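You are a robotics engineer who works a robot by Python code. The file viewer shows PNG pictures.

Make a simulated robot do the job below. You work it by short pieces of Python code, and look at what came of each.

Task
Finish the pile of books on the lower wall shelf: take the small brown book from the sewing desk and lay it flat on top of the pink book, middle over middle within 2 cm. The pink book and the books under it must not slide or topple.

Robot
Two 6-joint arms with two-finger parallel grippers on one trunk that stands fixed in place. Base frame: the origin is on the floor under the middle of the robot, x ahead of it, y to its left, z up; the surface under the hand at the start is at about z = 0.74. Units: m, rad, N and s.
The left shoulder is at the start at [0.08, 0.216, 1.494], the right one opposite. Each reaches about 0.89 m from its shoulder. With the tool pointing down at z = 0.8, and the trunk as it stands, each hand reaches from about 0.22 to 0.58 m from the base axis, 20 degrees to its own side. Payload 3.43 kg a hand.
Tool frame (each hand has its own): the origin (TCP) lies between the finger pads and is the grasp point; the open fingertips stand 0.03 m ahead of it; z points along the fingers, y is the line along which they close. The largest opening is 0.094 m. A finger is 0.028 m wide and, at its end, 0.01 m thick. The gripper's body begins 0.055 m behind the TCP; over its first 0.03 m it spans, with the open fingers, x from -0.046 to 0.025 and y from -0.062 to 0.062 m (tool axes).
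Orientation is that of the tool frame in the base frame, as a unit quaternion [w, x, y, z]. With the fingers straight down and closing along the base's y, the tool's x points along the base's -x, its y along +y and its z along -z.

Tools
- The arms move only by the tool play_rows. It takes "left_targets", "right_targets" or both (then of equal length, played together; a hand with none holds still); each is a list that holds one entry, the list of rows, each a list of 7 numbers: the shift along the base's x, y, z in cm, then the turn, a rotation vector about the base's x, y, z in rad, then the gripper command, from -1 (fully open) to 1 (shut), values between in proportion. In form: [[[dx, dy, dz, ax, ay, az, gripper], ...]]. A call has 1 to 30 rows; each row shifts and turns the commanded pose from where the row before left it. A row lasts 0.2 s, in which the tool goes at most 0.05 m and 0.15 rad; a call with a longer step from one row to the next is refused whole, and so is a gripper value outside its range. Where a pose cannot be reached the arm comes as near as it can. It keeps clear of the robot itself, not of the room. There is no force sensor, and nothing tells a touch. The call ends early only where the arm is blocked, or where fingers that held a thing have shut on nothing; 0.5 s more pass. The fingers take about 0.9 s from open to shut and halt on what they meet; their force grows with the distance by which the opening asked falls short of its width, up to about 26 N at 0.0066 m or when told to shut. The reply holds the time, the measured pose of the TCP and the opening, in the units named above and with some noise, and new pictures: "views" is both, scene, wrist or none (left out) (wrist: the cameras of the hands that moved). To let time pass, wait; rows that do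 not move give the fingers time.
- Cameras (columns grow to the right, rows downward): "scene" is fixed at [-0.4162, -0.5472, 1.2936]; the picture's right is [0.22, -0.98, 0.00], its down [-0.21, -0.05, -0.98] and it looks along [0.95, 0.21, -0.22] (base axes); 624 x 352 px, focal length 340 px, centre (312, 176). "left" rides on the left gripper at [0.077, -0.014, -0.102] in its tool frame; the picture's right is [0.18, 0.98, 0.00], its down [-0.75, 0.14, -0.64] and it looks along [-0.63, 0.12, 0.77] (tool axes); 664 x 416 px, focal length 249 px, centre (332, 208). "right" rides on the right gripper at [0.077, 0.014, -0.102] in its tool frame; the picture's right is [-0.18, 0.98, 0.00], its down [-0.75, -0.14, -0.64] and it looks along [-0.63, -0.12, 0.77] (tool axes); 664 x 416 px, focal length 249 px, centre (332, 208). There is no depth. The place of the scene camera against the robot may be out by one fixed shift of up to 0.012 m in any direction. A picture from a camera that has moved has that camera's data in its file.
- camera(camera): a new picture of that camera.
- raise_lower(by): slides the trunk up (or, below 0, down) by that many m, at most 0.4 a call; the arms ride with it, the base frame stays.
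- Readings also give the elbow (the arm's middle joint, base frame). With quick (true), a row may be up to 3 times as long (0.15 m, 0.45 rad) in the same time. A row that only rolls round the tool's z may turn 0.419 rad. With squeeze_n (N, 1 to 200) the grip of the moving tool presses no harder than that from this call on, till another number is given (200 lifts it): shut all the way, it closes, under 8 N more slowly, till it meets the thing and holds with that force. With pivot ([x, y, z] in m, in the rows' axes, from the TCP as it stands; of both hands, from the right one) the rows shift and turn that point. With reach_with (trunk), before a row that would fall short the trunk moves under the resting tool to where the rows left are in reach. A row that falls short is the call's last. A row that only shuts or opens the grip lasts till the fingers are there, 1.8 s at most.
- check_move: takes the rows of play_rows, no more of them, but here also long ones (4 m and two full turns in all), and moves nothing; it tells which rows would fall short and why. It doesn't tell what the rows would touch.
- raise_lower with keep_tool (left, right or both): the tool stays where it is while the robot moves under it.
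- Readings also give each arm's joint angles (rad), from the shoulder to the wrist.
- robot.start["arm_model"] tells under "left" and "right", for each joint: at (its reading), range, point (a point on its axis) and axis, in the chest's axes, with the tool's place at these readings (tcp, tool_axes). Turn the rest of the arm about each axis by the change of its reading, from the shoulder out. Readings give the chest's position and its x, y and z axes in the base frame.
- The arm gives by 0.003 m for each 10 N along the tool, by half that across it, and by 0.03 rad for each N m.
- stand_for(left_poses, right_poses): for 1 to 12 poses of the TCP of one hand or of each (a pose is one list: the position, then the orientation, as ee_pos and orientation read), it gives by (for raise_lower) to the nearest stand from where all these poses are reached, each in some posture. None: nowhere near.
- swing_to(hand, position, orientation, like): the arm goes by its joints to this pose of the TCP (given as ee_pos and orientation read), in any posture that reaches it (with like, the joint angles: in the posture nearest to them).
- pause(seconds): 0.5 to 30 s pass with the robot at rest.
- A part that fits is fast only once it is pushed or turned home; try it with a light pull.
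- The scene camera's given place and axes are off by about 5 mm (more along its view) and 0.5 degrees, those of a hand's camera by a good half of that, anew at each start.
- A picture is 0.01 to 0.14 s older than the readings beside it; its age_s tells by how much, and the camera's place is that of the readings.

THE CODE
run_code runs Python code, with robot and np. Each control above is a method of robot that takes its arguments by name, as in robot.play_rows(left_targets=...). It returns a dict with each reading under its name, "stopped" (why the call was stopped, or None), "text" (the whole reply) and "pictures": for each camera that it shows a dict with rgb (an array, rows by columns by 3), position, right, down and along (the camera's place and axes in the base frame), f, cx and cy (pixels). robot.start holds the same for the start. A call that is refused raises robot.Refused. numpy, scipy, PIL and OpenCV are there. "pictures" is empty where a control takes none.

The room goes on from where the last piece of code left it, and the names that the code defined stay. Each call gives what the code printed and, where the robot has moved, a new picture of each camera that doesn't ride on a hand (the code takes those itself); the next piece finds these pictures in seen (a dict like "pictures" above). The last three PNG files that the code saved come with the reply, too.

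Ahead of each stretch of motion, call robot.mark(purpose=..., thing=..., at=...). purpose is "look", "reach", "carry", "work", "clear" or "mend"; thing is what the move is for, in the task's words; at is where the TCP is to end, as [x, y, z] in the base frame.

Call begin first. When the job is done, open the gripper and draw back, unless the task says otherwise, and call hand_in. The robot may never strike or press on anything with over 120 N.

Request:
begin()

```text
The code runs in /workdir/runs/start0.
clock: 0.0
left_ee_pos: [0.6469, 0.4219, 1.1697]
left_orientation: [0.0, 0.0, 1.0, 0.0]
left_gripper_width: 0.0937
left_joint angles: [0.351, 0.85, 0.0, 1.134, 0.0, -1.984, -0.351]
left_elbow: [0.3595, 0.3128, 1.282]
right_ee_pos: [0.6453, -0.4214, 1.1627]
right_orientation: [-0.001, 0.001, 1.0, 0.0]
right_gripper_width: 0.094
right_joint angles: [0.351, 0.841, 0.0, 1.124, 0.0, -1.965, -0.351]
right_elbow: [0.3561, -0.317, 1.276]
trunk travel left (down, up): [-0.825, 0.015]
chest position: [0.0003, 0.0, 1.4926]
chest axes: [[1.0, 0.0, -0.0003], [0.0, 1.0, 0.0], [0.0003, 0.0, 1.0]]
at 0 s; pictures: scene
```

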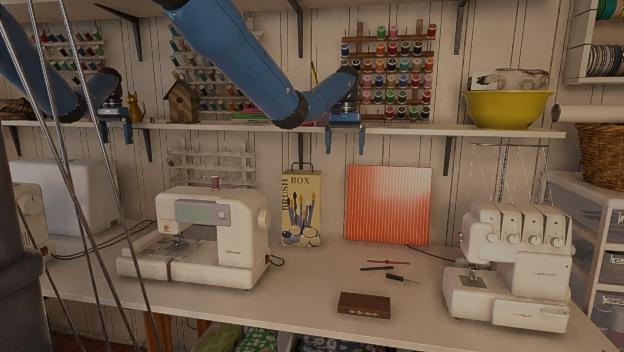

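```python
from PIL import Image
import json
print(robot.start.keys())
print(robot.start['arm_model'])
P={}
for c in ['scene','left','right']:
    r=robot.camera(camera=c)
    p=r['pictures'][c]; P[c]=p
    print(c,{k:v for k,v in p.items() if k!='rgb'})
    im=Image.fromarray(p['rgb']); im.resize((im.width*2,im.height*2),Image.LANCZOS).save(c+'.png')
print(r['text'])
```

```text
dict_keys(['stopped', 'text', 'clock', 'left_ee_pos', 'left_orientation', 'left_gripper_width', 'left_joint angles', 'left_elbow', 'right_ee_pos', 'right_orientation', 'right_gripper_width', 'right_joint angles', 'right_elbow', 'trunk travel left (down, up)', 'chest position', 'chest axes', 'pictures', 'arm_model'])
{'left': {'at': [0.35011, 0.8498, 0.0, 1.13394, 0.0, -1.98374, -0.35011], 'range': [[-1.8675, 1.8675], [-1.15192, 2.16421], [0.0, 0.0], [0.03491, 2.56563], [-2.86234, 2.86234], [-2.00713, 2.00713], [-3.00197, 3.00197]], 'point': [[0.0795, 0.2156, 0.1021], [0.0795, 0.2156, 0.0002], [0.1562, 0.2436, -0.0715], [0.3583, 0.3174, -0.2111], [0.4596, 0.3544, -0.2042], [0.6454, 0.4222, -0.1175], [0.6454, 0.4222, -0.1875]], 'axis': [[-0.0003, 0.0, 1.0], [0.343, -0.9394, 0.0001], [0.0, 0.0, 0.0], [0.343, -0.9394, 0.0001], [-0.8603, -0.3141, -0.4016], [0.343, -0.9394, 0.0001], [-0.0003, 0.0, 1.0]], 'slides': [False, False, False, False, False, False, False], 'tcp': [0.6455, 0.4222, -0.3225], 'tool_axes': [[-1.0, 0.0, -0.0003], [0.0, 1.0, 0.0], [0.0003, 0.0, -1.0]]}, 'right': {'at': [0.34994, 0.8409, 0.0, 1.12452, -0.00017, -1.96524, -0.35029], 'range': [[-1.8675, 1.8675], [-1.15192, 2.16421], [0.0, 0.0], [0.03491, 2.56563], [-2.86234, 2.86234], [-2.00713, 2.00713], [-3.00197, 3.00197]], 'point': [[0.0795, -0.2156, 0.1021], [0.0795, -0.2156, 0.0002], [0.1557, -0.2434, -0.0722], [0.3565, -0.3167,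 -0.2137], [0.458, -0.3538, -0.2088], [0.6452, -0.4221, -0.1257], [0.6453, -0.4221, -0.1957]], 'axis': [[0.0003, 0.0, -1.0], [-0.3429, -0.9394, -0.0001], [0.0, 0.0, 0.0], [-0.3429, -0.9394, -0.0001], [0.8671, -0.3165, 0.3847], [-0.3429, -0.9394, 0.0001], [0.0004, -0.0002, -1.0]], 'slides': [False, False, False, False, False, False, False], 'tcp': [0.6453, -0.4221, -0.3307], 'tool_axes': [[-1.0, -0.0003, -0.0004], [-0.0003, 1.0, -0.0002], [0.0004, -0.0002, -1.0]]}}
scene {'position': array([-0.4162, -0.5472,  1.2936]), 'right': array([ 0.2168, -0.9762,  0.    ]), 'down': array([-0.2103, -0.0467, -0.9765]), 'along': array([ 0.9533,  0.2118, -0.2155]), 'f': 339.7, 'cx': 312.0, 'cy': 176.0, 'age_s': 0.044}
left {'position': array([0.5673, 0.4078, 1.2713]), 'right': array([-1.835e-01,  9.830e-01,  1.000e-04]), 'down': array([0.7538, 0.1407, 0.6418]), 'along': array([ 0.6309,  0.1178, -0.7668]), 'f': 249.0, 'cx': 332.0, 'cy': 208.0, 'age_s': 0.021}
right {'position': array([ 0.5672, -0.4067,  1.2642]), 'right': array([ 0.1838,  0.983 , -0.0016]), 'down': array([ 0.7541, -0.14  ,  0.6416]), 'along': array([ 0.6305, -0.1191, -0.767 ]), 'f': 249.0, 'cx': 332.0, 'cy': 208.0, 'age_s': 0.046}
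taken
at 0 s; pictures: scene.png, left.png, right.png
```

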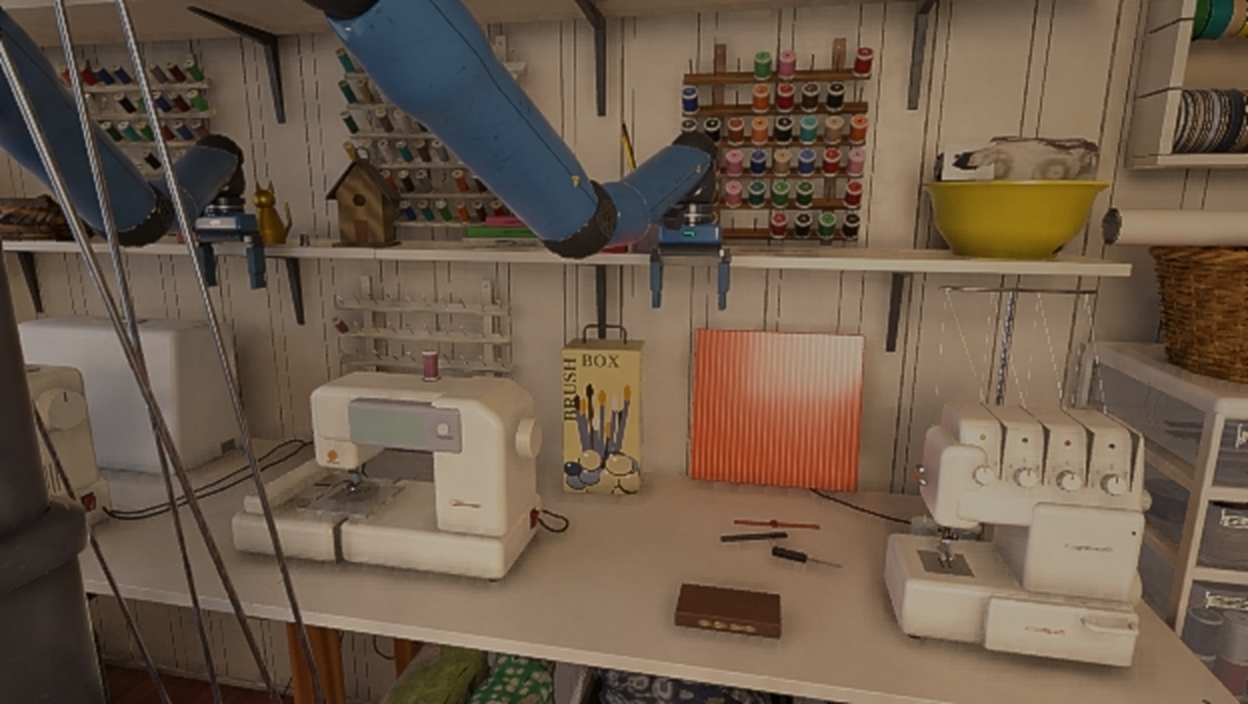

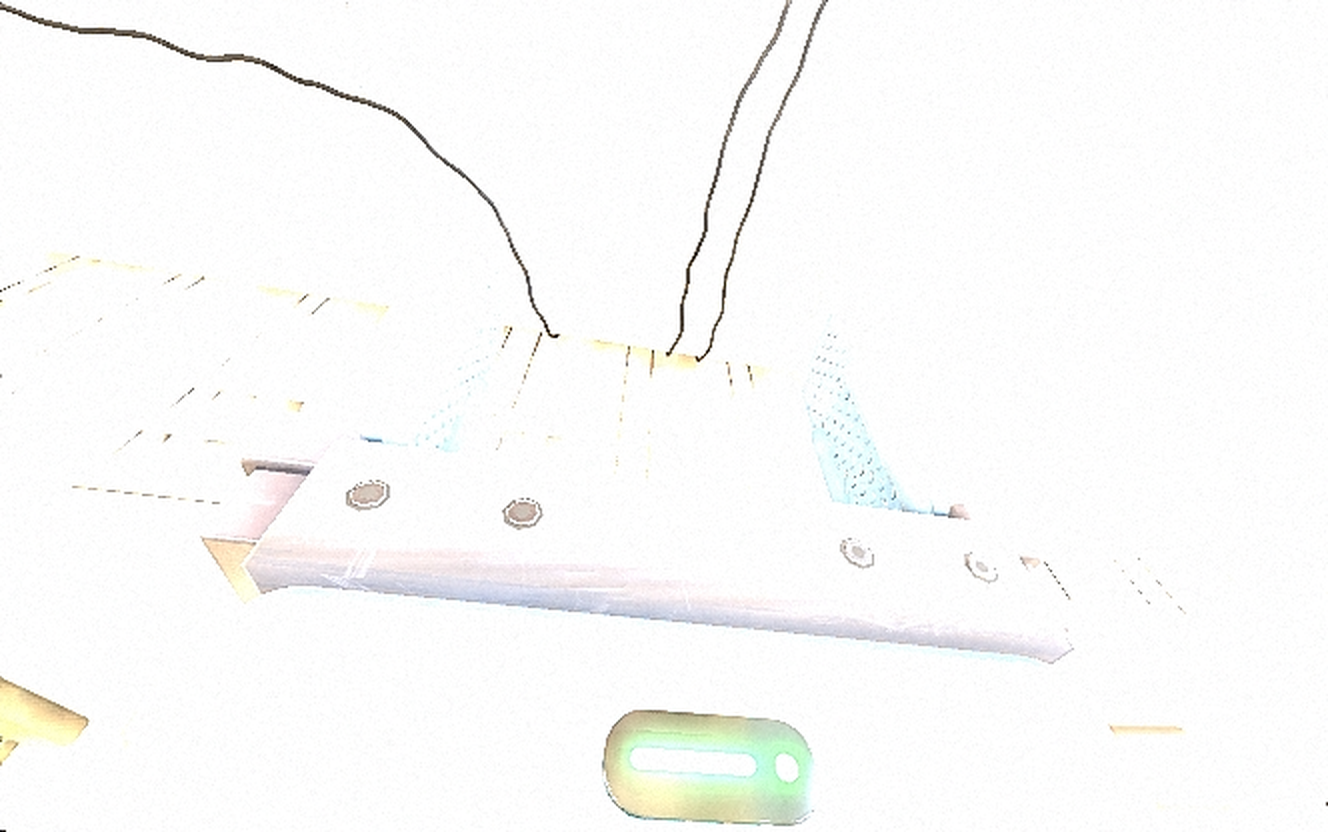

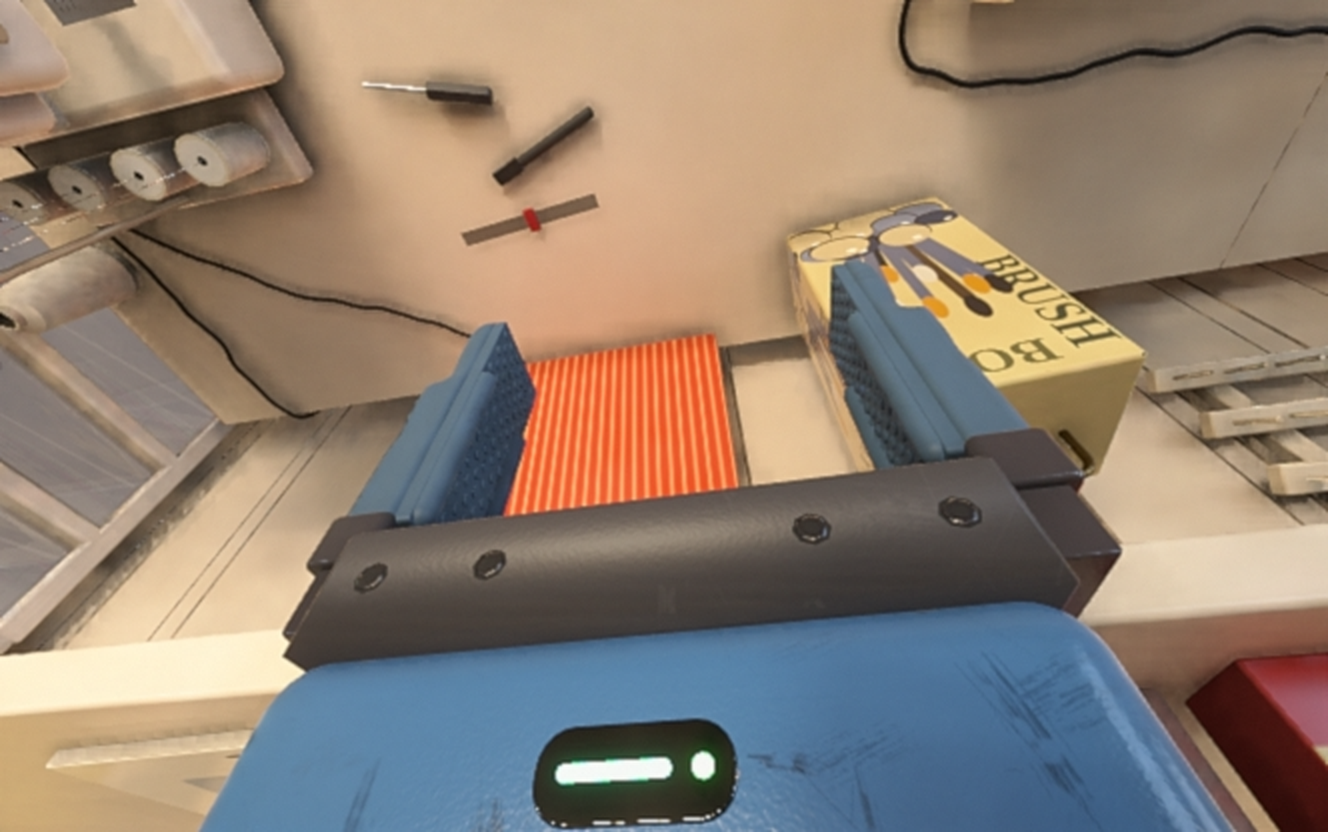

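```python
def ray(p,u,v):
    d=np.array(p['along'])+np.array(p['right'])*(u-p['cx'])/p['f']+np.array(p['down'])*(v-p['cy'])/p['f']
    return np.array(p['position']),d
def hit(p,u,v,val,ax=2):
    o,d=ray(p,u,v); return o+d*(val-o[ax])/d[ax]
def proj(p,X):
    d=np.array(X)-p['position']; z=d@p['along']
    return np.array([p['cx']+p['f']*(d@p['right'])/z,p['cy']+p['f']*(d@p['down'])/z])
def crop(rgb,box,s,name,gain=1.0):
    a=np.clip(np.asarray(rgb,float)*gain,0,255).astype(np.uint8)
    im=Image.fromarray(a).crop(box); im.resize((im.width*s,im.height*s),Image.BICUBIC).save(name)
def avg(c,n=8):
    ps=[robot.camera(camera=c)['pictures'][c] for i in range(n)]
    p=dict(ps[-1]); p['rgb']=np.mean([q['rgb'].astype(float) for q in ps],0)
    for k in ['position','right','down','along']: p[k]=np.mean([q[k] for q in ps],0)
    return p
S0=avg('scene')
crop(S0['rgb'],(320,275,410,330),12,'a.png',1.6)
crop(S0['rgb'],(200,85,350,145),9,'b.png',1.6)
L0=avg('left',2)
crop(L0['rgb'],(0,0,664,416),1,'c.png')
for uv in [(337,313),(390,319),(340,292),(390,297)]: print(hit(S0,*uv,0.74),hit(S0,*uv,0.765))
```

```text
[ 0.38736364 -0.43715295  0.74      ] [ 0.35107554 -0.44212256  0.765     ]
[ 0.391848   -0.57548081  0.74      ] [ 0.35535739 -0.57420368  0.765     ]
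[ 0.49077027 -0.43083417  0.74      ] [ 0.44981244 -0.43608913  0.765     ]
[ 0.49594702 -0.57568351  0.74      ] [ 0.45475541 -0.57439722  0.765     ]
at 0 s; pictures: a.png, b.png, c.png
```

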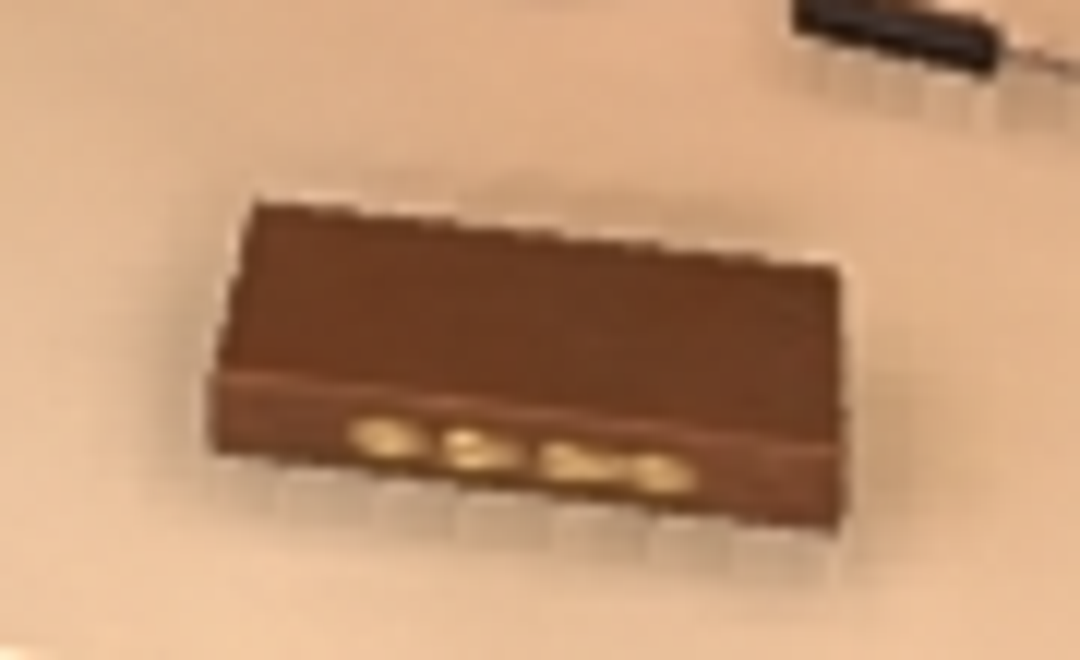

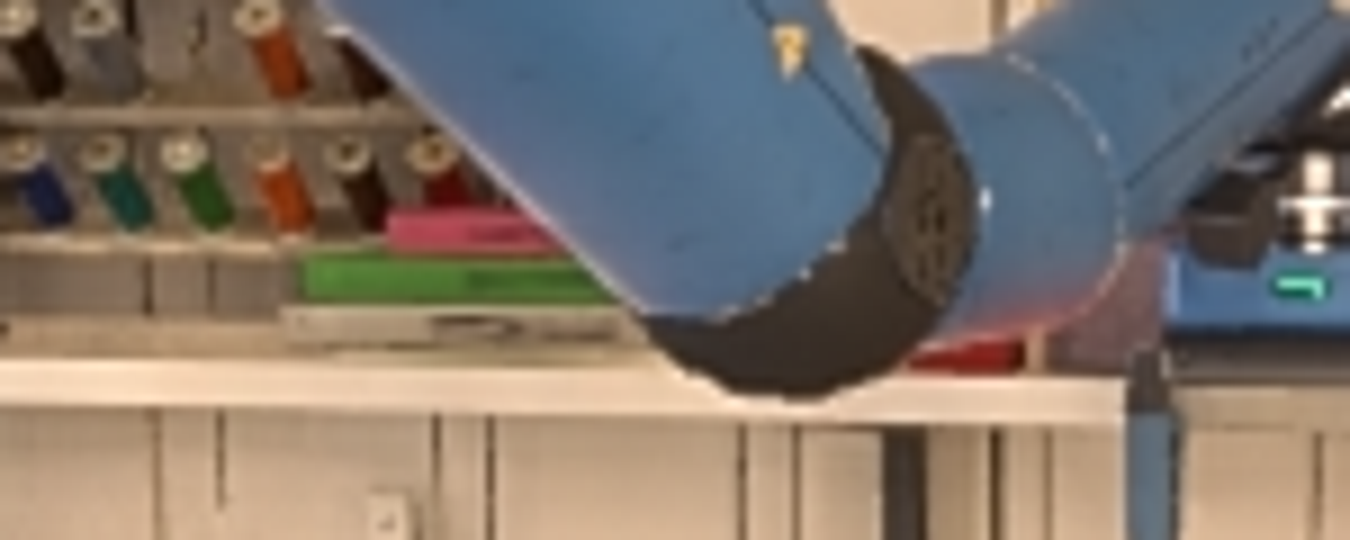

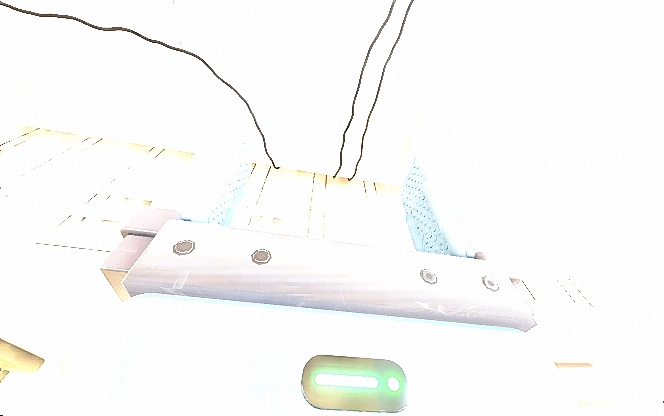

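```python
R0=avg('right',4)
def tri(obs):
    A=np.zeros((3,3));b=np.zeros(3)
    for p,u,v in obs:
        o,d=ray(p,u,v);d=d/np.linalg.norm(d);M=np.eye(3)-np.outer(d,d);A+=M;b+=M@o
    X=np.linalg.solve(A,b)
    return X,[np.round(proj(p,X)-[u,v],1) for p,u,v in obs]
np.set_printoptions(precision=4,suppress=True)
print('slider',tri([(S0,387,262),(R0,265.5,109.5)]))
print('handle end',tri([(S0,386.5,276),(R0,246,48)]))
print('tip',tri([(S0,421,283.2),(R0,181,42.5)]))
print('pen end',tri([(S0,360.5,269.8),(R0,296,55.5)]))
print('orange corner',tri([(S0,345,239.5),(R0,358,167.5)]))
print('box corner',tri([(S0,320,246.5),(R0,393.5,119)]))
print('box top',tri([(S0,281.5,174),(R0,572,176)]))
# book
bk={k:(320+u/12,275+v/12) for k,(u,v) in dict(bl=(212,448),br=(841,530),tl=(217,371),tr=(843,447),fl=(256,200),fr=(838,266)).items()}
for k,uv in bk.items(): print(k,hit(S0,*uv,0.74),hit(S0,*uv,0.762))
# shelf edge lines
def plane(p,a,b):
    o,d1=ray(p,*a);_,d2=ray(p,*b);n=np.cross(d1,d2);n/=np.linalg.norm(n);return n,n@o
for nm,s,r_ in [('top',((200,125),(560,132)),((0,359),(664,293))),('bot',((200,129.8),(560,137.6)),((0,329),(664,262)))]:
    n1,c1=plane(S0,*s);n2,c2=plane(R0,*r_)
    for y in(-0.6,-0.2,0):print(nm,np.linalg.solve([n1,n2,[0,1,0]],[c1,c2,y]))
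crop(S0['rgb'],(150,0,480,160),4,'a.png',1.6)
```

```text
slider (array([ 0.7103, -0.569 ,  0.7452]), [array([ 0.9, -0.3]), array([ 1.6, -0.7])])
handle end (array([ 0.603 , -0.5662,  0.7483]), [array([ 0.5, -0.1]), array([ 0.9, -0.4])])
tip (array([ 0.5744, -0.6701,  0.7529]), [array([ 0.9, -0.4]), array([ 1.6, -0.7])])
pen end (array([ 0.6302, -0.4825,  0.7461]), [array([ 0.7, -0.1]), array([ 1.3, -0.6])])
orange corner (array([ 0.883 , -0.3999,  0.741 ]), [array([ 0.7, -0. ]), array([ 1.2, -0.4])])
box corner (array([ 0.7776, -0.3151,  0.7478]), [array([0.4, 0.1]), array([ 0.8, -0.2])])
box top (array([ 0.7654, -0.1695,  1.0277]), [array([0.3, 0.3]), array([1.7, 0.2])])
bl [ 0.3907 -0.4385  0.74  ] [ 0.3586 -0.4428  0.762 ]
br [ 0.3912 -0.5757  0.74  ] [ 0.3591 -0.5746  0.762 ]
tl [ 0.4199 -0.4354  0.74  ] [ 0.3867 -0.4398  0.762 ]
tr [ 0.4216 -0.5762  0.74  ] [ 0.3883 -0.575   0.762 ]
fl [ 0.4934 -0.4345  0.74  ] [ 0.4573 -0.4389  0.762 ]
fr [ 0.495  -0.5752  0.74  ] [ 0.4588 -0.5741  0.762 ]
top [ 0.692  -0.6     1.2081]
top [ 0.675  -0.2     1.2105]
top [0.6664 0.     1.2117]
bot [ 0.6865 -0.6     1.1922]
bot [ 0.6843 -0.2     1.1931]
bot [0.6832 0.     1.1936]
at 0 s; pictures: a.png
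```

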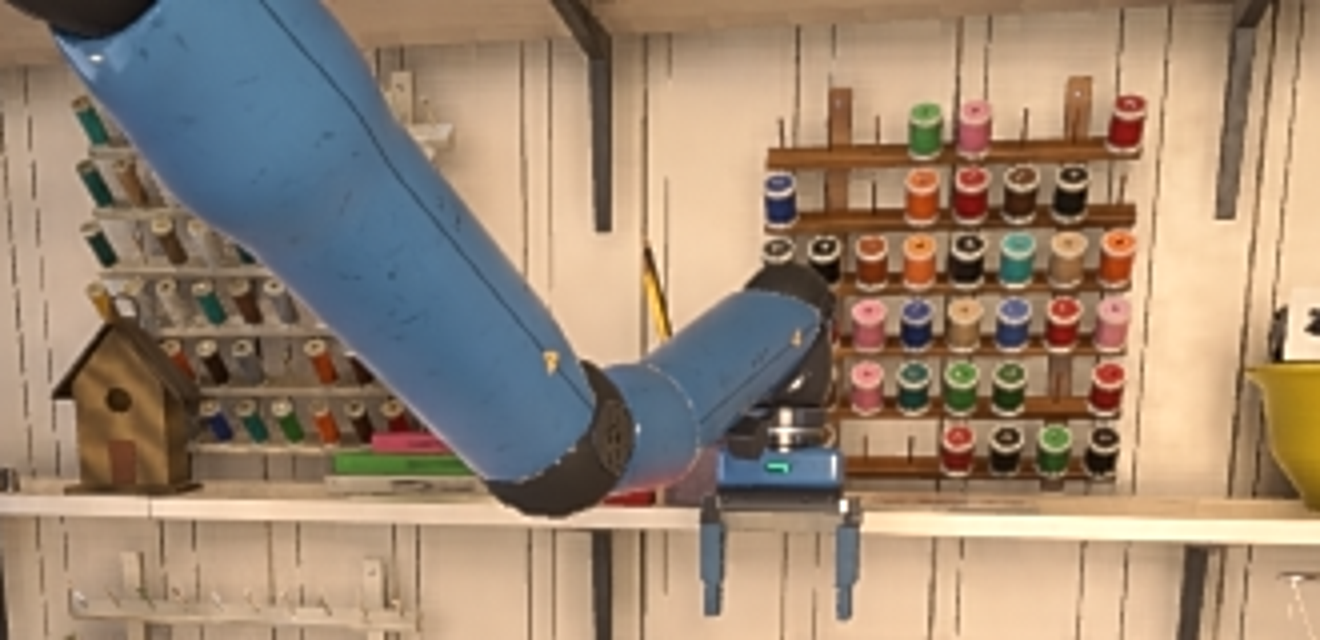

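```python
for s in (1,-1):
    print(proj(S0,[0.6453,-0.4218+s*0.052,1.1325]),proj(S0,[0.646,0.422+s*0.052,1.14]))
crop(S0['rgb'],(155,55,315,195),8,'a.png',1.7)
crop(R0['rgb'],(464,120,664,416),4,'b.png',1.0)
crop(S0['rgb'],(80,80,380,165),5,'c.png',1.7)
```

```text
[329.8449 152.7509] [105.6447 143.4077]
[362.6836 153.8221] [129.7927 144.1593]
at 0 s; pictures: a.png, b.png, c.png
```

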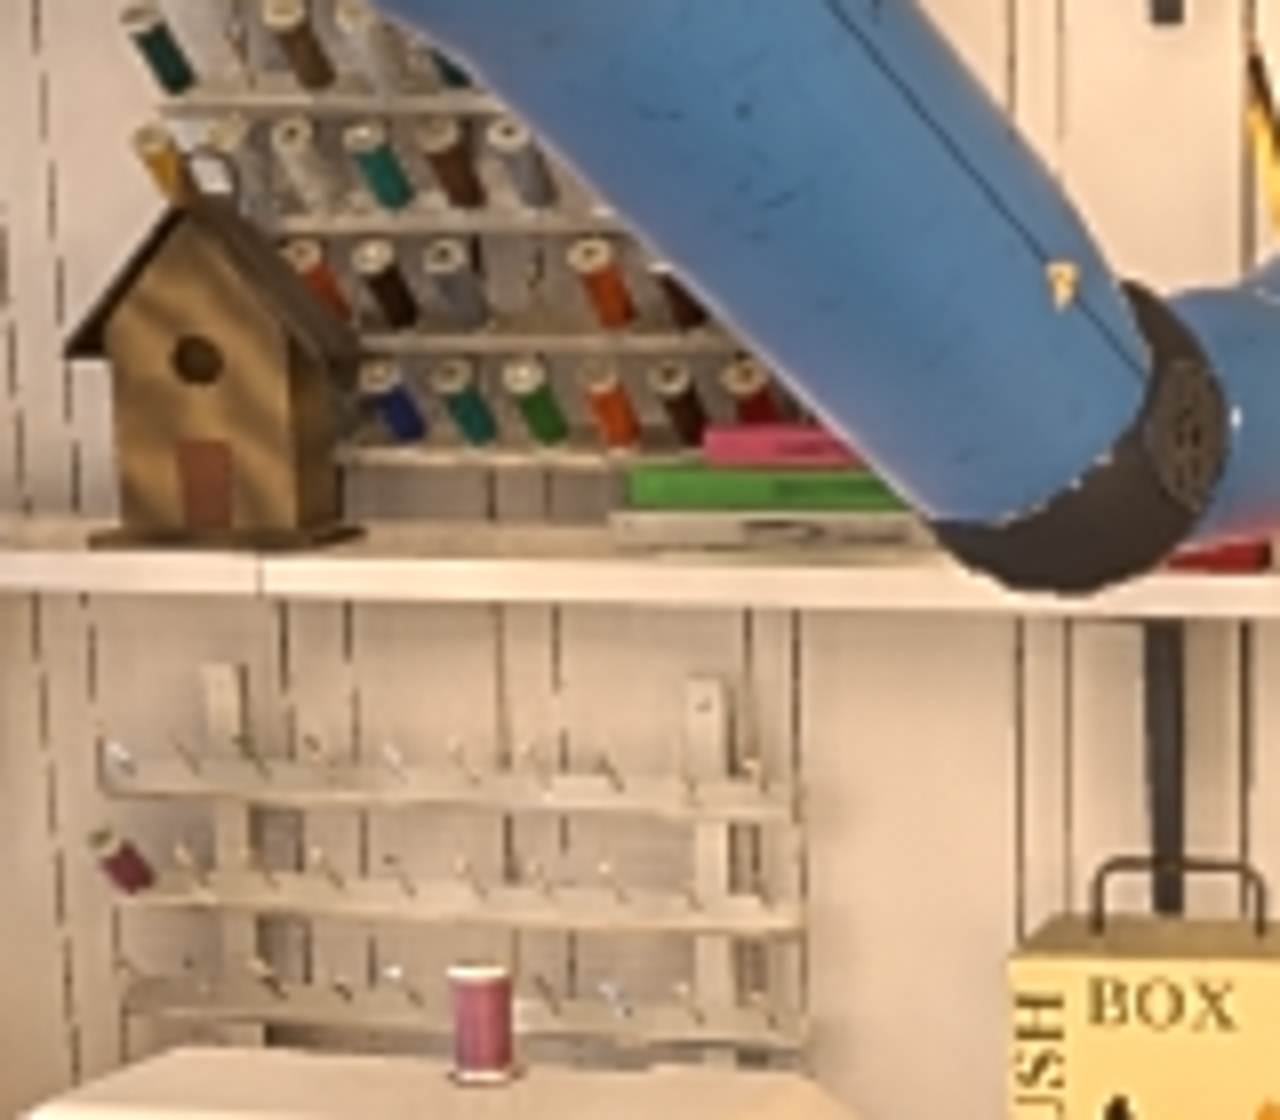

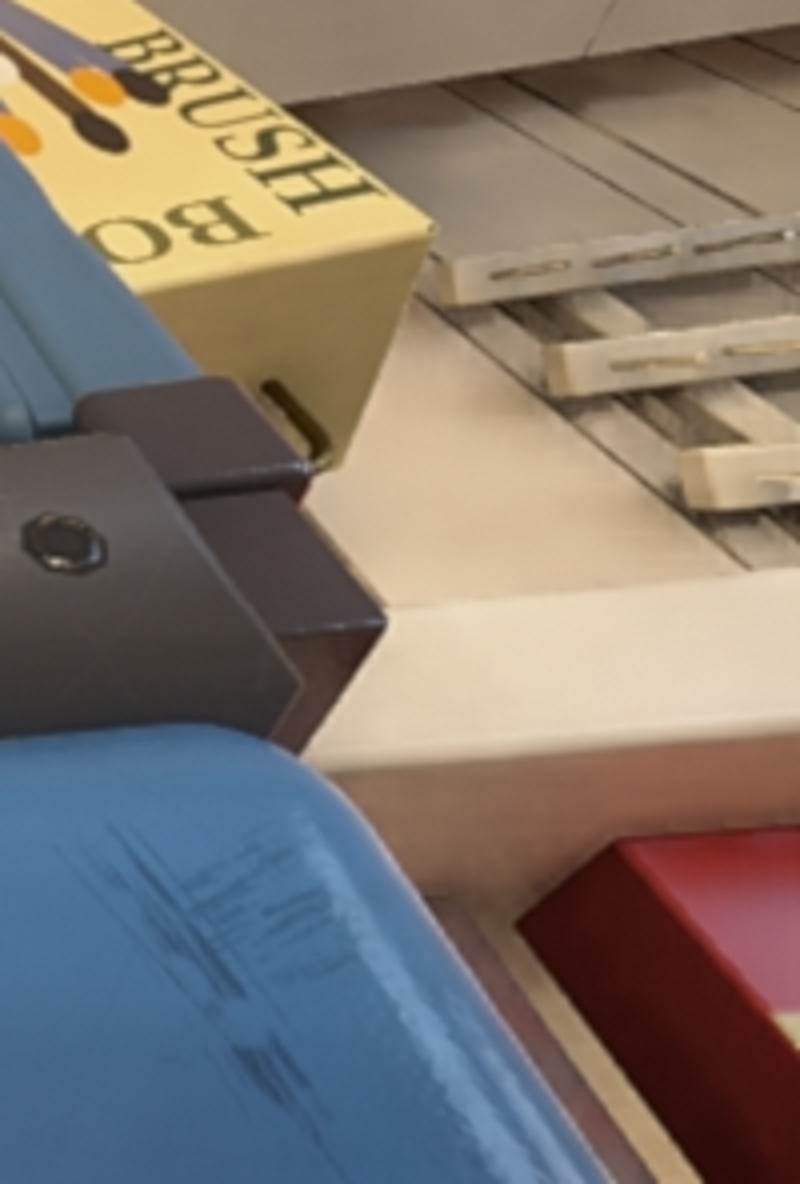

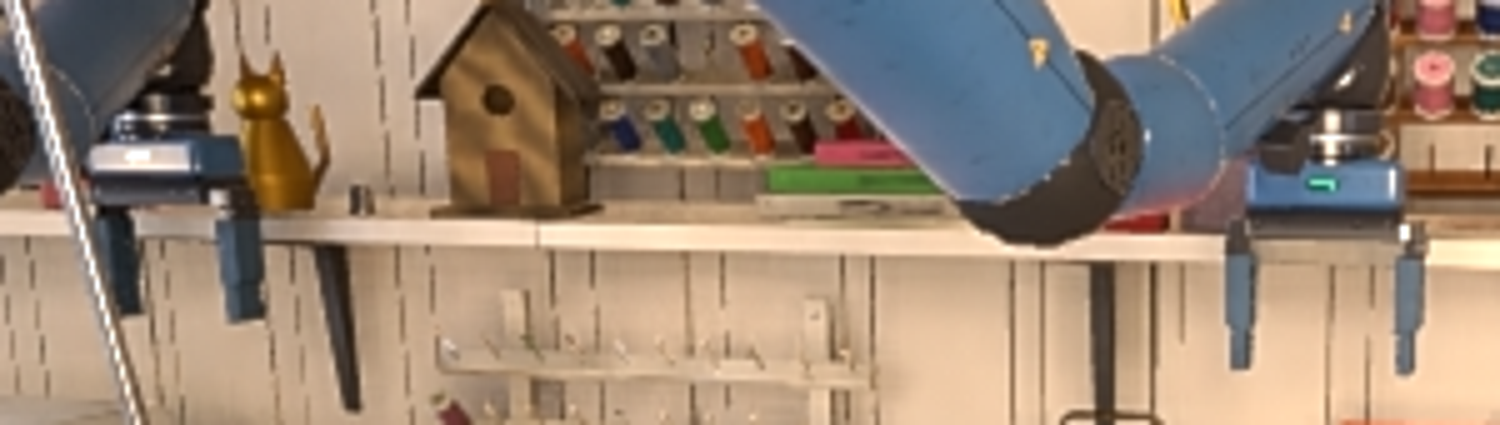

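```python
S1=dict(S0);S1['cx']=312-1.3;S1['cy']=176.3
for nm,s,r_ in [('top',((155,55+552/8),(315,55+574/8)),((0,359),(664,303.75))),('bot',((155,55+591/8),(315,55+619/8)),((0,329),(664,261.5)))]:
    n1,c1=plane(S1,*s);n2,c2=plane(R0,*r_)
    for y in(-0.6,-0.4,-0.2,0):print(nm,np.linalg.solve([n1,n2,[0,1,0]],[c1,c2,y]))
print('rail',tri([(S1,155+800/8,55+920/8),(R0,464+712/4,120+450/4)]))
print('rail',tri([(S1,155+795/8,55+810/8),(R0,464+712/4,120+450/4)]))
print('rail',tri([(S1,155+800/8,55+920/8),(R0,464+565/4,120+345/4)]))
print('red',tri([(S1,155+1268/8,55+568/8),(R0,464+612/4,120+842/4)]))
for x in (0.72,0.74,0.76,0.78):
    print(x,'pink',hit(S1,243.2,108.3,x,0),'green',hit(S1,233.7,113,x,0),'white',hit(S1,231.5,119,x,0),hit(S1,232,123.6,x,0))
print('wall/shelf',hit(S1,215,120,0.89,0),'upper shelf',hit(S1,320,7.5,0.89,0))
print('desk rear',hit(R0,464+300/4,120+102/4,0.742),hit(R0,400,168,0.742),hit(R0,120,211,0.742))
print('machine top',hit(S1,215,176,0.62,0),hit(S1,255,190,0.64,0),hit(S1,250,288,0.742),hit(S1,268,263,0.742))
print('serger',hit(S1,452,317,0.742),hit(S1,445,297,0.742),hit(S1,470,203,0.52,0))
```

```text
top [ 0.6847 -0.6     1.2118]
top [ 0.6837 -0.4     1.2121]
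top [ 0.6827 -0.2     1.2123]
top [0.6818 0.     1.2126]
bot [ 0.6851 -0.6     1.1931]
bot [ 0.6836 -0.4     1.1936]
bot [ 0.6821 -0.2     1.1942]
bot [0.6805 0.     1.1947]
rail (array([ 0.903 , -0.014 ,  1.0107]), [array([0. , 0.1]), array([0.5, 0.1])])
rail (array([ 0.8615, -0.0454,  1.0584]), [array([3.7, 4.6]), array([29.6,  8.1])])
rail (array([ 0.8597, -0.048 ,  1.0045]), [array([4., 4.]), array([23.9,  4.5])])
red (array([ 0.6944, -0.3092,  1.2152]), [array([-0.3, -0.4]), array([-5.1, -3.3])])
0.72 pink [ 0.72   -0.0519  1.2697] green [ 0.72   -0.0151  1.2532] white [ 0.72   -0.0055  1.2321] [ 0.72   -0.0066  1.2159]
0.74 pink [ 0.74   -0.0432  1.2693] green [ 0.74   -0.0057  1.2525] white [0.74  0.004 1.231] [0.74   0.0029 1.2145]
0.76 pink [ 0.76   -0.0345  1.2689] green [0.76   0.0036 1.2518] white [0.76   0.0135 1.2299] [0.76   0.0124 1.2131]
0.78 pink [ 0.78   -0.0258  1.2684] green [0.78   0.013  1.2511] white [0.78   0.0231 1.2289] [0.78   0.022  1.2118]
wall/shelf [0.89   0.1496 1.218 ] upper shelf [ 0.89   -0.2914  1.6248]
desk rear [0.901  0.0053 0.742 ] [ 0.9029 -0.3036  0.742 ] [ 0.9001 -1.0666  0.742 ]
machine top [0.62   0.0181 1.0444] [ 0.64   -0.1174  0.9975] [ 0.4529 -0.1659  0.742 ] [ 0.6192 -0.1643  0.742 ]
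serger [ 0.4347 -0.7372  0.742 ] [ 0.5295 -0.7342  0.742 ] [ 0.52   -0.7723  1.0301]
at 0 s; pictures: none, as the robot has not moved
```

```python
from scipy.spatial.transform import Rotation as Rot, Slerp
from scipy.optimize import least_squares
M=robot.start['arm_model']['right']; CH=np.array(robot.start['chest position'])
def fk(q,ch=CH):
    R=np.eye(3);t=np.zeros(3);pts=[]
    for i in range(7):
        a=np.array(M['axis'][i]);p=np.array(M['point'][i]);pts.append(R@p+t+ch)
        if np.linalg.norm(a)<.5: continue
        Ri=Rot.from_rotvec(a/np.linalg.norm(a)*(q[i]-M['at'][i])).as_matrix()
        t=R@(p-Ri@p)+t;R=R@Ri
    return R@np.array(M['tcp'])+t+ch,R@np.array(M['tool_axes']).T,pts
def ik(P,R,q0):
    idx=[0,1,3,4,5,6]
    def full(x): q=np.zeros(7);q[idx]=x;return q
    def f(x):
        p,r,_=fk(full(x));return np.r_[p-P,0.3*Rot.from_matrix(r@R.T).as_rotvec()]
    s=least_squares(f,np.array(q0)[idx]);return full(s.x),np.linalg.norm(s.fun)
def toolR(head,tilt):
    h,t=np.radians([head,tilt]);e=np.array([np.cos(h),np.sin(h),0]);Z=np.array([0,0,1.])
    z=e*np.sin(t)-Z*np.cos(t);x=e*np.cos(t)+Z*np.sin(t)
    return np.c_[x,np.cross(z,x),z]
def quat(R): q=Rot.from_matrix(R).as_quat();return [q[3],*q[:3]]
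def q2R(q): return Rot.from_quat([*q[1:],q[0]]).as_matrix()
def sim(way,q,n=6):
    for a,b in zip(way[:-1],way[1:]):
        for s in np.linspace(0,1,n+1)[1:]:
            w=np.array(a)*(1-s)+np.array(b)*s
            q,e=ik(w[:3],toolR(*w[3:]),q)
        print(w,np.round(q,2),round(e,4),'elbow',fk(q)[2][3].round(3))
    return q
q0=np.array(robot.start['right_joint angles'])
way=[(0.645,-0.422,1.163,-180,0),(0.55,-0.43,1.12,-170,3),(0.43,-0.43,0.92,-90,30),(0.425,-0.495,0.777,-90,30),(0.43,-0.47,0.95,-90,30),(0.5,-0.35,1.2,-70,30),(0.6,-0.18,1.36,-50,30),(0.79,-0.11,1.35,-10,30),(0.79,-0.11,1.305,0,30),(0.79,-0.11,1.305,-30,30),(0.79,-0.11,1.305,-50,30)]
sim(way,q0)
```

```text
[   0.55   -0.43    1.12 -170.      3.  ] [ 0.42  0.57  0.    1.49 -0.03 -2.1  -0.61] 0.0 elbow [ 0.288 -0.308  1.209]
[  0.43  -0.43   0.92 -90.    30.  ] [ 0.31  0.03  0.    1.54 -0.5  -1.43 -1.84] 0.0 elbow [ 0.127 -0.231  1.132]
[  0.425  -0.495   0.777 -90.     30.   ] [ 0.47  0.29  0.    0.71 -0.63 -0.85 -1.66] 0.0 elbow [ 0.204 -0.279  1.157]
[  0.43  -0.47   0.95 -90.    30.  ] [ 0.41  0.07  0.    1.6  -0.48 -1.46 -1.98] 0.0 elbow [ 0.137 -0.24   1.134]
[  0.5   -0.35   1.2  -70.    30.  ] [ 0.1   0.33  0.    2.1  -0.55 -2.11 -2.38] 0.0 elbow [ 0.23  -0.23   1.161]
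[  0.6   -0.18   1.36 -50.    30.  ] [-0.25  0.82  0.    1.85 -0.65 -2.3  -2.55] 0.0 elbow [ 0.361 -0.145  1.272]
[  0.79  -0.11   1.35 -10.    30.  ] [-0.2   1.13  0.    1.07 -0.19 -1.71 -2.84] 0.0 elbow [ 0.416 -0.148  1.37 ]
[ 0.79  -0.11   1.305  0.    30.   ] [-0.17  1.04  0.    1.11 -0.09 -1.63 -3.  ] 0.0 elbow [ 0.406 -0.159  1.34 ]
[  0.79   -0.11    1.305 -30.     30.   ] [-0.25  1.12  0.    0.93 -0.36 -1.65 -2.47] 0.0 elbow [ 0.412 -0.132  1.368]
[  0.79   -0.11    1.305 -50.     30.   ] [-0.28  1.26  0.    0.62 -0.48 -1.65 -2.09] 0.0 elbow [ 0.423 -0.118  1.419]
at 0 s; pictures: none, as the robot has not moved
```

```python
from scipy.interpolate import CubicSpline, PchipInterpolator
def rows_from(P0,R0_,poses,g):
    rows=[];gs=g if hasattr(g,'__len__') else [g]*len(poses)
    for (P,R),gg in zip(poses,gs):
        rows.append([*map(float,(P-P0)*100),*map(float,Rot.from_matrix(R@R0_.T).as_rotvec()),float(gg)]);P0,R0_=P,R
    return rows
def bez(C,s):
    C=[np.array(c,float) for c in C]
    while len(C)>1: C=[a*(1-s)+b*s for a,b in zip(C[:-1],C[1:])]
    return C[0]
def ease(n,k=3):
    w=np.minimum(np.minimum(np.arange(1,n+1),np.arange(n,0,-1))/k,1);return np.cumsum(w)/w.sum()
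def show(poses,q,rows):
    for (P,R),r in zip(poses,rows):
        q,e=ik(P,R,q);pts=fk(q)[2]
        print(P.round(3),q.round(2),round(e,4),'wr',pts[5].round(2),'el',pts[3].round(2),round(np.linalg.norm(r[:3]),1),round(np.linalg.norm(r[3:6]),3))
    return q
Pc=np.array(robot.start['right_ee_pos']);Rc=q2R(robot.start['right_orientation'])
Pg=np.array([0.425,-0.468,0.86]);Rg=toolR(-90,40)
sl=Slerp([0,1],Rot.from_matrix([Rc,Rg]))
poses=[]
for s in ease(17):
    P=bez([Pc,Pc+[-0.12,0,0.0],Pg+[0.02,0.04,0.14],Pg],s)
    R=Rot.from_rotvec([0,-0.9*s*(1-s)**3,0]).as_matrix()@sl(min(1,s**1.2)).as_matrix()
    poses.append((P,R))
rows=rows_from(Pc,Rc,poses,-1)
qg=show(poses,q0,rows)
print(robot.check_move(right_targets=[rows+[[0,-2.8,-8.3,0,0,0,-1]]])['text'])
```

```text
[ 0.637 -0.421  1.162] [ 0.35  0.81  0.    1.19 -0.   -1.99 -0.37] 0.0 wr [ 0.64 -0.42  1.37] el [ 0.35 -0.32  1.27] 0.8 0.021
[ 0.622 -0.421  1.161] [ 0.36  0.75  0.    1.3  -0.01 -2.01 -0.42] 0.0 wr [ 0.62 -0.42  1.37] el [ 0.34 -0.31  1.25] 1.6 0.048
[ 0.599 -0.422  1.154] [ 0.36  0.68  0.    1.42 -0.04 -2.04 -0.51] 0.0 wr [ 0.59 -0.41  1.36] el [ 0.32 -0.31  1.23] 2.3 0.08
[ 0.578 -0.422  1.145] [ 0.37  0.61  0.    1.5  -0.08 -2.06 -0.62] 0.0 wr [ 0.57 -0.4   1.35] el [ 0.3  -0.3   1.22] 2.3 0.091
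[ 0.558 -0.423  1.132] [ 0.36  0.55  0.    1.56 -0.14 -2.06 -0.73] 0.0 wr [ 0.56 -0.4   1.33] el [ 0.29 -0.29  1.2 ] 2.4 0.1
[ 0.539 -0.425  1.115] [ 0.36  0.49  0.    1.61 -0.19 -2.05 -0.84] 0.0 wr [ 0.54 -0.39  1.32] el [ 0.27 -0.29  1.19] 2.5 0.108
[ 0.522 -0.426  1.096] [ 0.35  0.43  0.    1.63 -0.25 -2.03 -0.96] 0.0 wr [ 0.53 -0.38  1.3 ] el [ 0.25 -0.28  1.18] 2.6 0.115
[ 0.505 -0.428  1.075] [ 0.34  0.37  0.    1.64 -0.31 -1.98 -1.07] 0.0 wr [ 0.52 -0.37  1.27] el [ 0.24 -0.27  1.17] 2.7 0.12
[ 0.49  -0.431  1.052] [ 0.34  0.32  0.    1.64 -0.36 -1.92 -1.17] 0.0 wr [ 0.51 -0.37  1.25] el [ 0.22 -0.26  1.16] 2.8 0.123
[ 0.477 -0.434  1.027] [ 0.33  0.26  0.    1.62 -0.41 -1.85 -1.27] 0.0 wr [ 0.5  -0.36  1.22] el [ 0.2  -0.26  1.15] 2.9 0.126
[ 0.464 -0.438  1.001] [ 0.32  0.21  0.    1.59 -0.46 -1.76 -1.36] 0.0 wr [ 0.49 -0.35  1.19] el [ 0.19 -0.25  1.15] 2.9 0.128
[ 0.453 -0.443  0.973] [ 0.32  0.17  0.    1.55 -0.51 -1.66 -1.43] 0.0 wr [ 0.48 -0.35  1.15] el [ 0.17 -0.25  1.14] 3.0 0.129
[ 0.444 -0.448  0.945] [ 0.32  0.13  0.    1.49 -0.55 -1.55 -1.5 ] 0.0 wr [ 0.46 -0.34  1.12] el [ 0.16 -0.24  1.14] 3.0 0.13
[ 0.436 -0.454  0.917] [ 0.32  0.11  0.    1.42 -0.6  -1.43 -1.57] 0.0 wr [ 0.45 -0.34  1.09] el [ 0.15 -0.24  1.14] 3.0 0.132
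[ 0.43  -0.46   0.888] [ 0.32  0.09  0.    1.33 -0.66 -1.3  -1.62] 0.0 wr [ 0.44 -0.34  1.05] el [ 0.15 -0.24  1.14] 3.0 0.133
[ 0.426 -0.465  0.869] [ 0.33  0.09  0.    1.26 -0.7  -1.2  -1.64] 0.0 wr [ 0.43 -0.34  1.03] el [ 0.14 -0.24  1.13] 2.0 0.089
[ 0.425 -0.468  0.86 ] [ 0.34  0.09  0.    1.22 -0.73 -1.16 -1.66] 0.0 wr [ 0.42 -0.34  1.02] el [ 0.14 -0.24  1.14] 1.0 0.045
right hand would fall short: row 3, 4, 5, 6, 7, 8 (row 3: joint 5 at its end (1 is at the shoulder); short by 0.021 m and 0.07 rad; another posture of the arm reaches the last pose; with reach_with the robot looks for a place from which the rows are in reach)
at 0 s; pictures: scene
```

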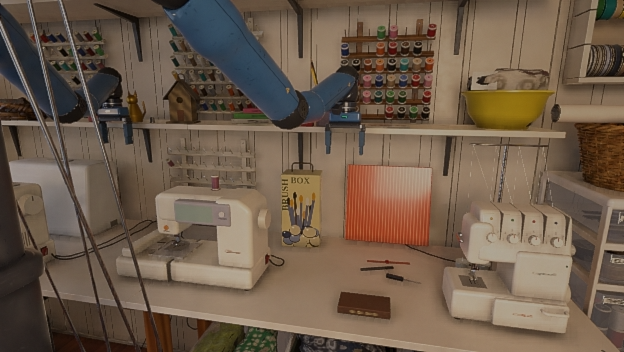

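```python
poses=[]
for s in ease(18):
    P=bez([Pc,Pc+[-0.11,0,-0.01],Pg+[0.03,0.03,0.13],Pg],s)
    R=Rot.from_rotvec([0,-1.9*s*(1-s)**3,0]).as_matrix()@sl(min(1,s**1.2)).as_matrix()
    poses.append((P,R))
rows=rows_from(Pc,Rc,poses,-1)
qg=show(poses,q0,rows)
print(robot.check_move(right_targets=[rows+[[0,-2.8,-8.3,0,0,0,-1]]])['text'])
```

```text
[ 0.638 -0.421  1.162] [ 0.35  0.8   0.    1.21  0.01 -1.98 -0.36] 0.0 wr [ 0.63 -0.42  1.37] el [ 0.35 -0.31  1.27] 0.7 0.035
[ 0.625 -0.422  1.159] [ 0.36  0.73  0.    1.33  0.01 -1.98 -0.41] 0.0 wr [ 0.61 -0.42  1.36] el [ 0.33 -0.31  1.25] 1.4 0.063
[ 0.605 -0.422  1.152] [ 0.37  0.64  0.    1.46 -0.   -1.98 -0.49] 0.0 wr [ 0.58 -0.41  1.36] el [ 0.31 -0.31  1.23] 2.1 0.083
[ 0.587 -0.423  1.142] [ 0.38  0.58  0.    1.55 -0.03 -1.98 -0.58] 0.0 wr [ 0.56 -0.41  1.34] el [ 0.29 -0.3   1.21] 2.1 0.083
[ 0.569 -0.424  1.129] [ 0.38  0.52  0.    1.6  -0.07 -1.98 -0.68] 0.0 wr [ 0.55 -0.4   1.33] el [ 0.28 -0.29  1.2 ] 2.2 0.091
[ 0.552 -0.426  1.114] [ 0.37  0.47  0.    1.64 -0.13 -1.97 -0.79] 0.0 wr [ 0.53 -0.39  1.32] el [ 0.26 -0.29  1.19] 2.3 0.101
[ 0.535 -0.428  1.097] [ 0.37  0.42  0.    1.65 -0.18 -1.95 -0.89] 0.0 wr [ 0.53 -0.39  1.3 ] el [ 0.25 -0.28  1.18] 2.4 0.11
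[ 0.52  -0.431  1.077] [ 0.36  0.37  0.    1.65 -0.24 -1.92 -1.  ] 0.0 wr [ 0.52 -0.38  1.28] el [ 0.24 -0.27  1.17] 2.5 0.117
[ 0.505 -0.433  1.056] [ 0.35  0.33  0.    1.64 -0.3  -1.88 -1.1 ] 0.0 wr [ 0.51 -0.37  1.25] el [ 0.22 -0.27  1.16] 2.6 0.121
[ 0.492 -0.437  1.034] [ 0.34  0.29  0.    1.62 -0.36 -1.83 -1.2 ] 0.0 wr [ 0.5  -0.37  1.23] el [ 0.21 -0.26  1.16] 2.6 0.124
[ 0.479 -0.44   1.01 ] [ 0.33  0.25  0.    1.59 -0.41 -1.77 -1.28] 0.0 wr [ 0.5  -0.36  1.2 ] el [ 0.2  -0.26  1.15] 2.7 0.125
[ 0.467 -0.444  0.986] [ 0.33  0.21  0.    1.55 -0.47 -1.69 -1.37] 0.0 wr [ 0.49 -0.35  1.17] el [ 0.19 -0.25  1.15] 2.7 0.126
[ 0.457 -0.448  0.961] [ 0.32  0.17  0.    1.5  -0.51 -1.6  -1.44] 0.0 wr [ 0.48 -0.35  1.14] el [ 0.17 -0.25  1.14] 2.8 0.125
[ 0.447 -0.453  0.935] [ 0.32  0.14  0.    1.45 -0.56 -1.5  -1.51] 0.0 wr [ 0.47 -0.34  1.11] el [ 0.16 -0.24  1.14] 2.7 0.125
[ 0.439 -0.457  0.91 ] [ 0.32  0.12  0.    1.38 -0.61 -1.4  -1.57] 0.0 wr [ 0.45 -0.34  1.08] el [ 0.15 -0.24  1.14] 2.7 0.125
[ 0.431 -0.463  0.885] [ 0.33  0.1   0.    1.31 -0.66 -1.28 -1.62] 0.0 wr [ 0.44 -0.34  1.05] el [ 0.15 -0.24  1.14] 2.7 0.125
[ 0.427 -0.466  0.868] [ 0.33  0.09  0.    1.25 -0.7  -1.2  -1.64] 0.0 wr [ 0.43 -0.34  1.03] el [ 0.15 -0.24  1.14] 1.7 0.084
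[ 0.425 -0.468  0.86 ] [ 0.34  0.09  0.    1.22 -0.73 -1.16 -1.66] 0.0 wr [ 0.42 -0.34  1.02] el [ 0.14 -0.24  1.14] 0.9 0.042
every row is in reach
at 0 s; pictures: scene
```

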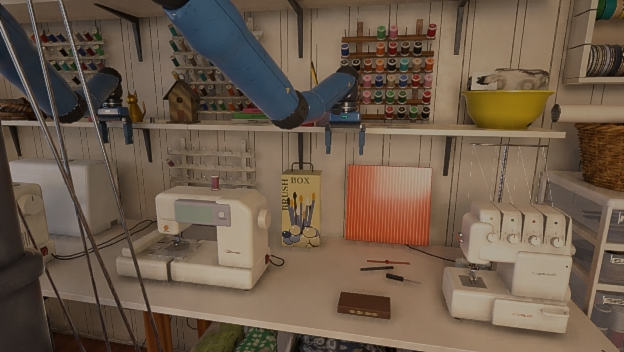

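```python
robot.mark(purpose='reach',thing='small brown book',at=[0.425,-0.495,0.778])
r=robot.play_rows(right_targets=[rows]);print(r['text'])
Pc,Rc=Pg,Rg
R1=avg('right',4);S2=avg('scene',6);S2['cx']=S1['cx'];S2['cy']=S1['cy']
crop(R1['rgb'],(0,0,664,416),2,'a.png')
crop(S2['rgb'],(200,70,440,340),4,'b.png',1.6)
print({k:v for k,v in R1.items() if k!='rgb'})
```

```text
clock: 4.0
left_ee_pos: [0.6469, 0.4219, 1.1697]
left_orientation: [0.0, 0.0, 1.0, 0.0]
left_gripper_width: 0.0937
left_joint angles: [0.349, 0.85, 0.0, 1.133, 0.0, -1.984, -0.351]
left_elbow: [0.3593, 0.314, 1.2831]
right_ee_pos: [0.425, -0.469, 0.8599]
right_orientation: [0.24, 0.667, -0.664, 0.24]
right_gripper_width: 0.094
right_joint angles: [0.34, 0.089, 0.0, 1.22, -0.719, -1.155, -1.663]
right_elbow: [0.1475, -0.2372, 1.1356]
right joints allow a turn about the tool's z of: [4.538, -1.222]
trunk travel left (down, up): [-0.825, 0.015]
chest position: [0.0002, 0.0, 1.4926]
chest axes: [[1.0, 0.0, -0.0003], [0.0, 1.0, 0.0], [0.0003, 0.0, 1.0]]
{'position': array([ 0.4101, -0.4638,  0.9891]), 'right': array([-0.9833,  0.141 , -0.1145]), 'down': array([0.1405, 0.99  , 0.0126]), 'along': array([ 0.1152, -0.0038, -0.9933]), 'f': 249.0, 'cx': 332.0, 'cy': 208.0, 'age_s': 0.029}
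at 4 s; pictures: scene, a.png, b.png
```

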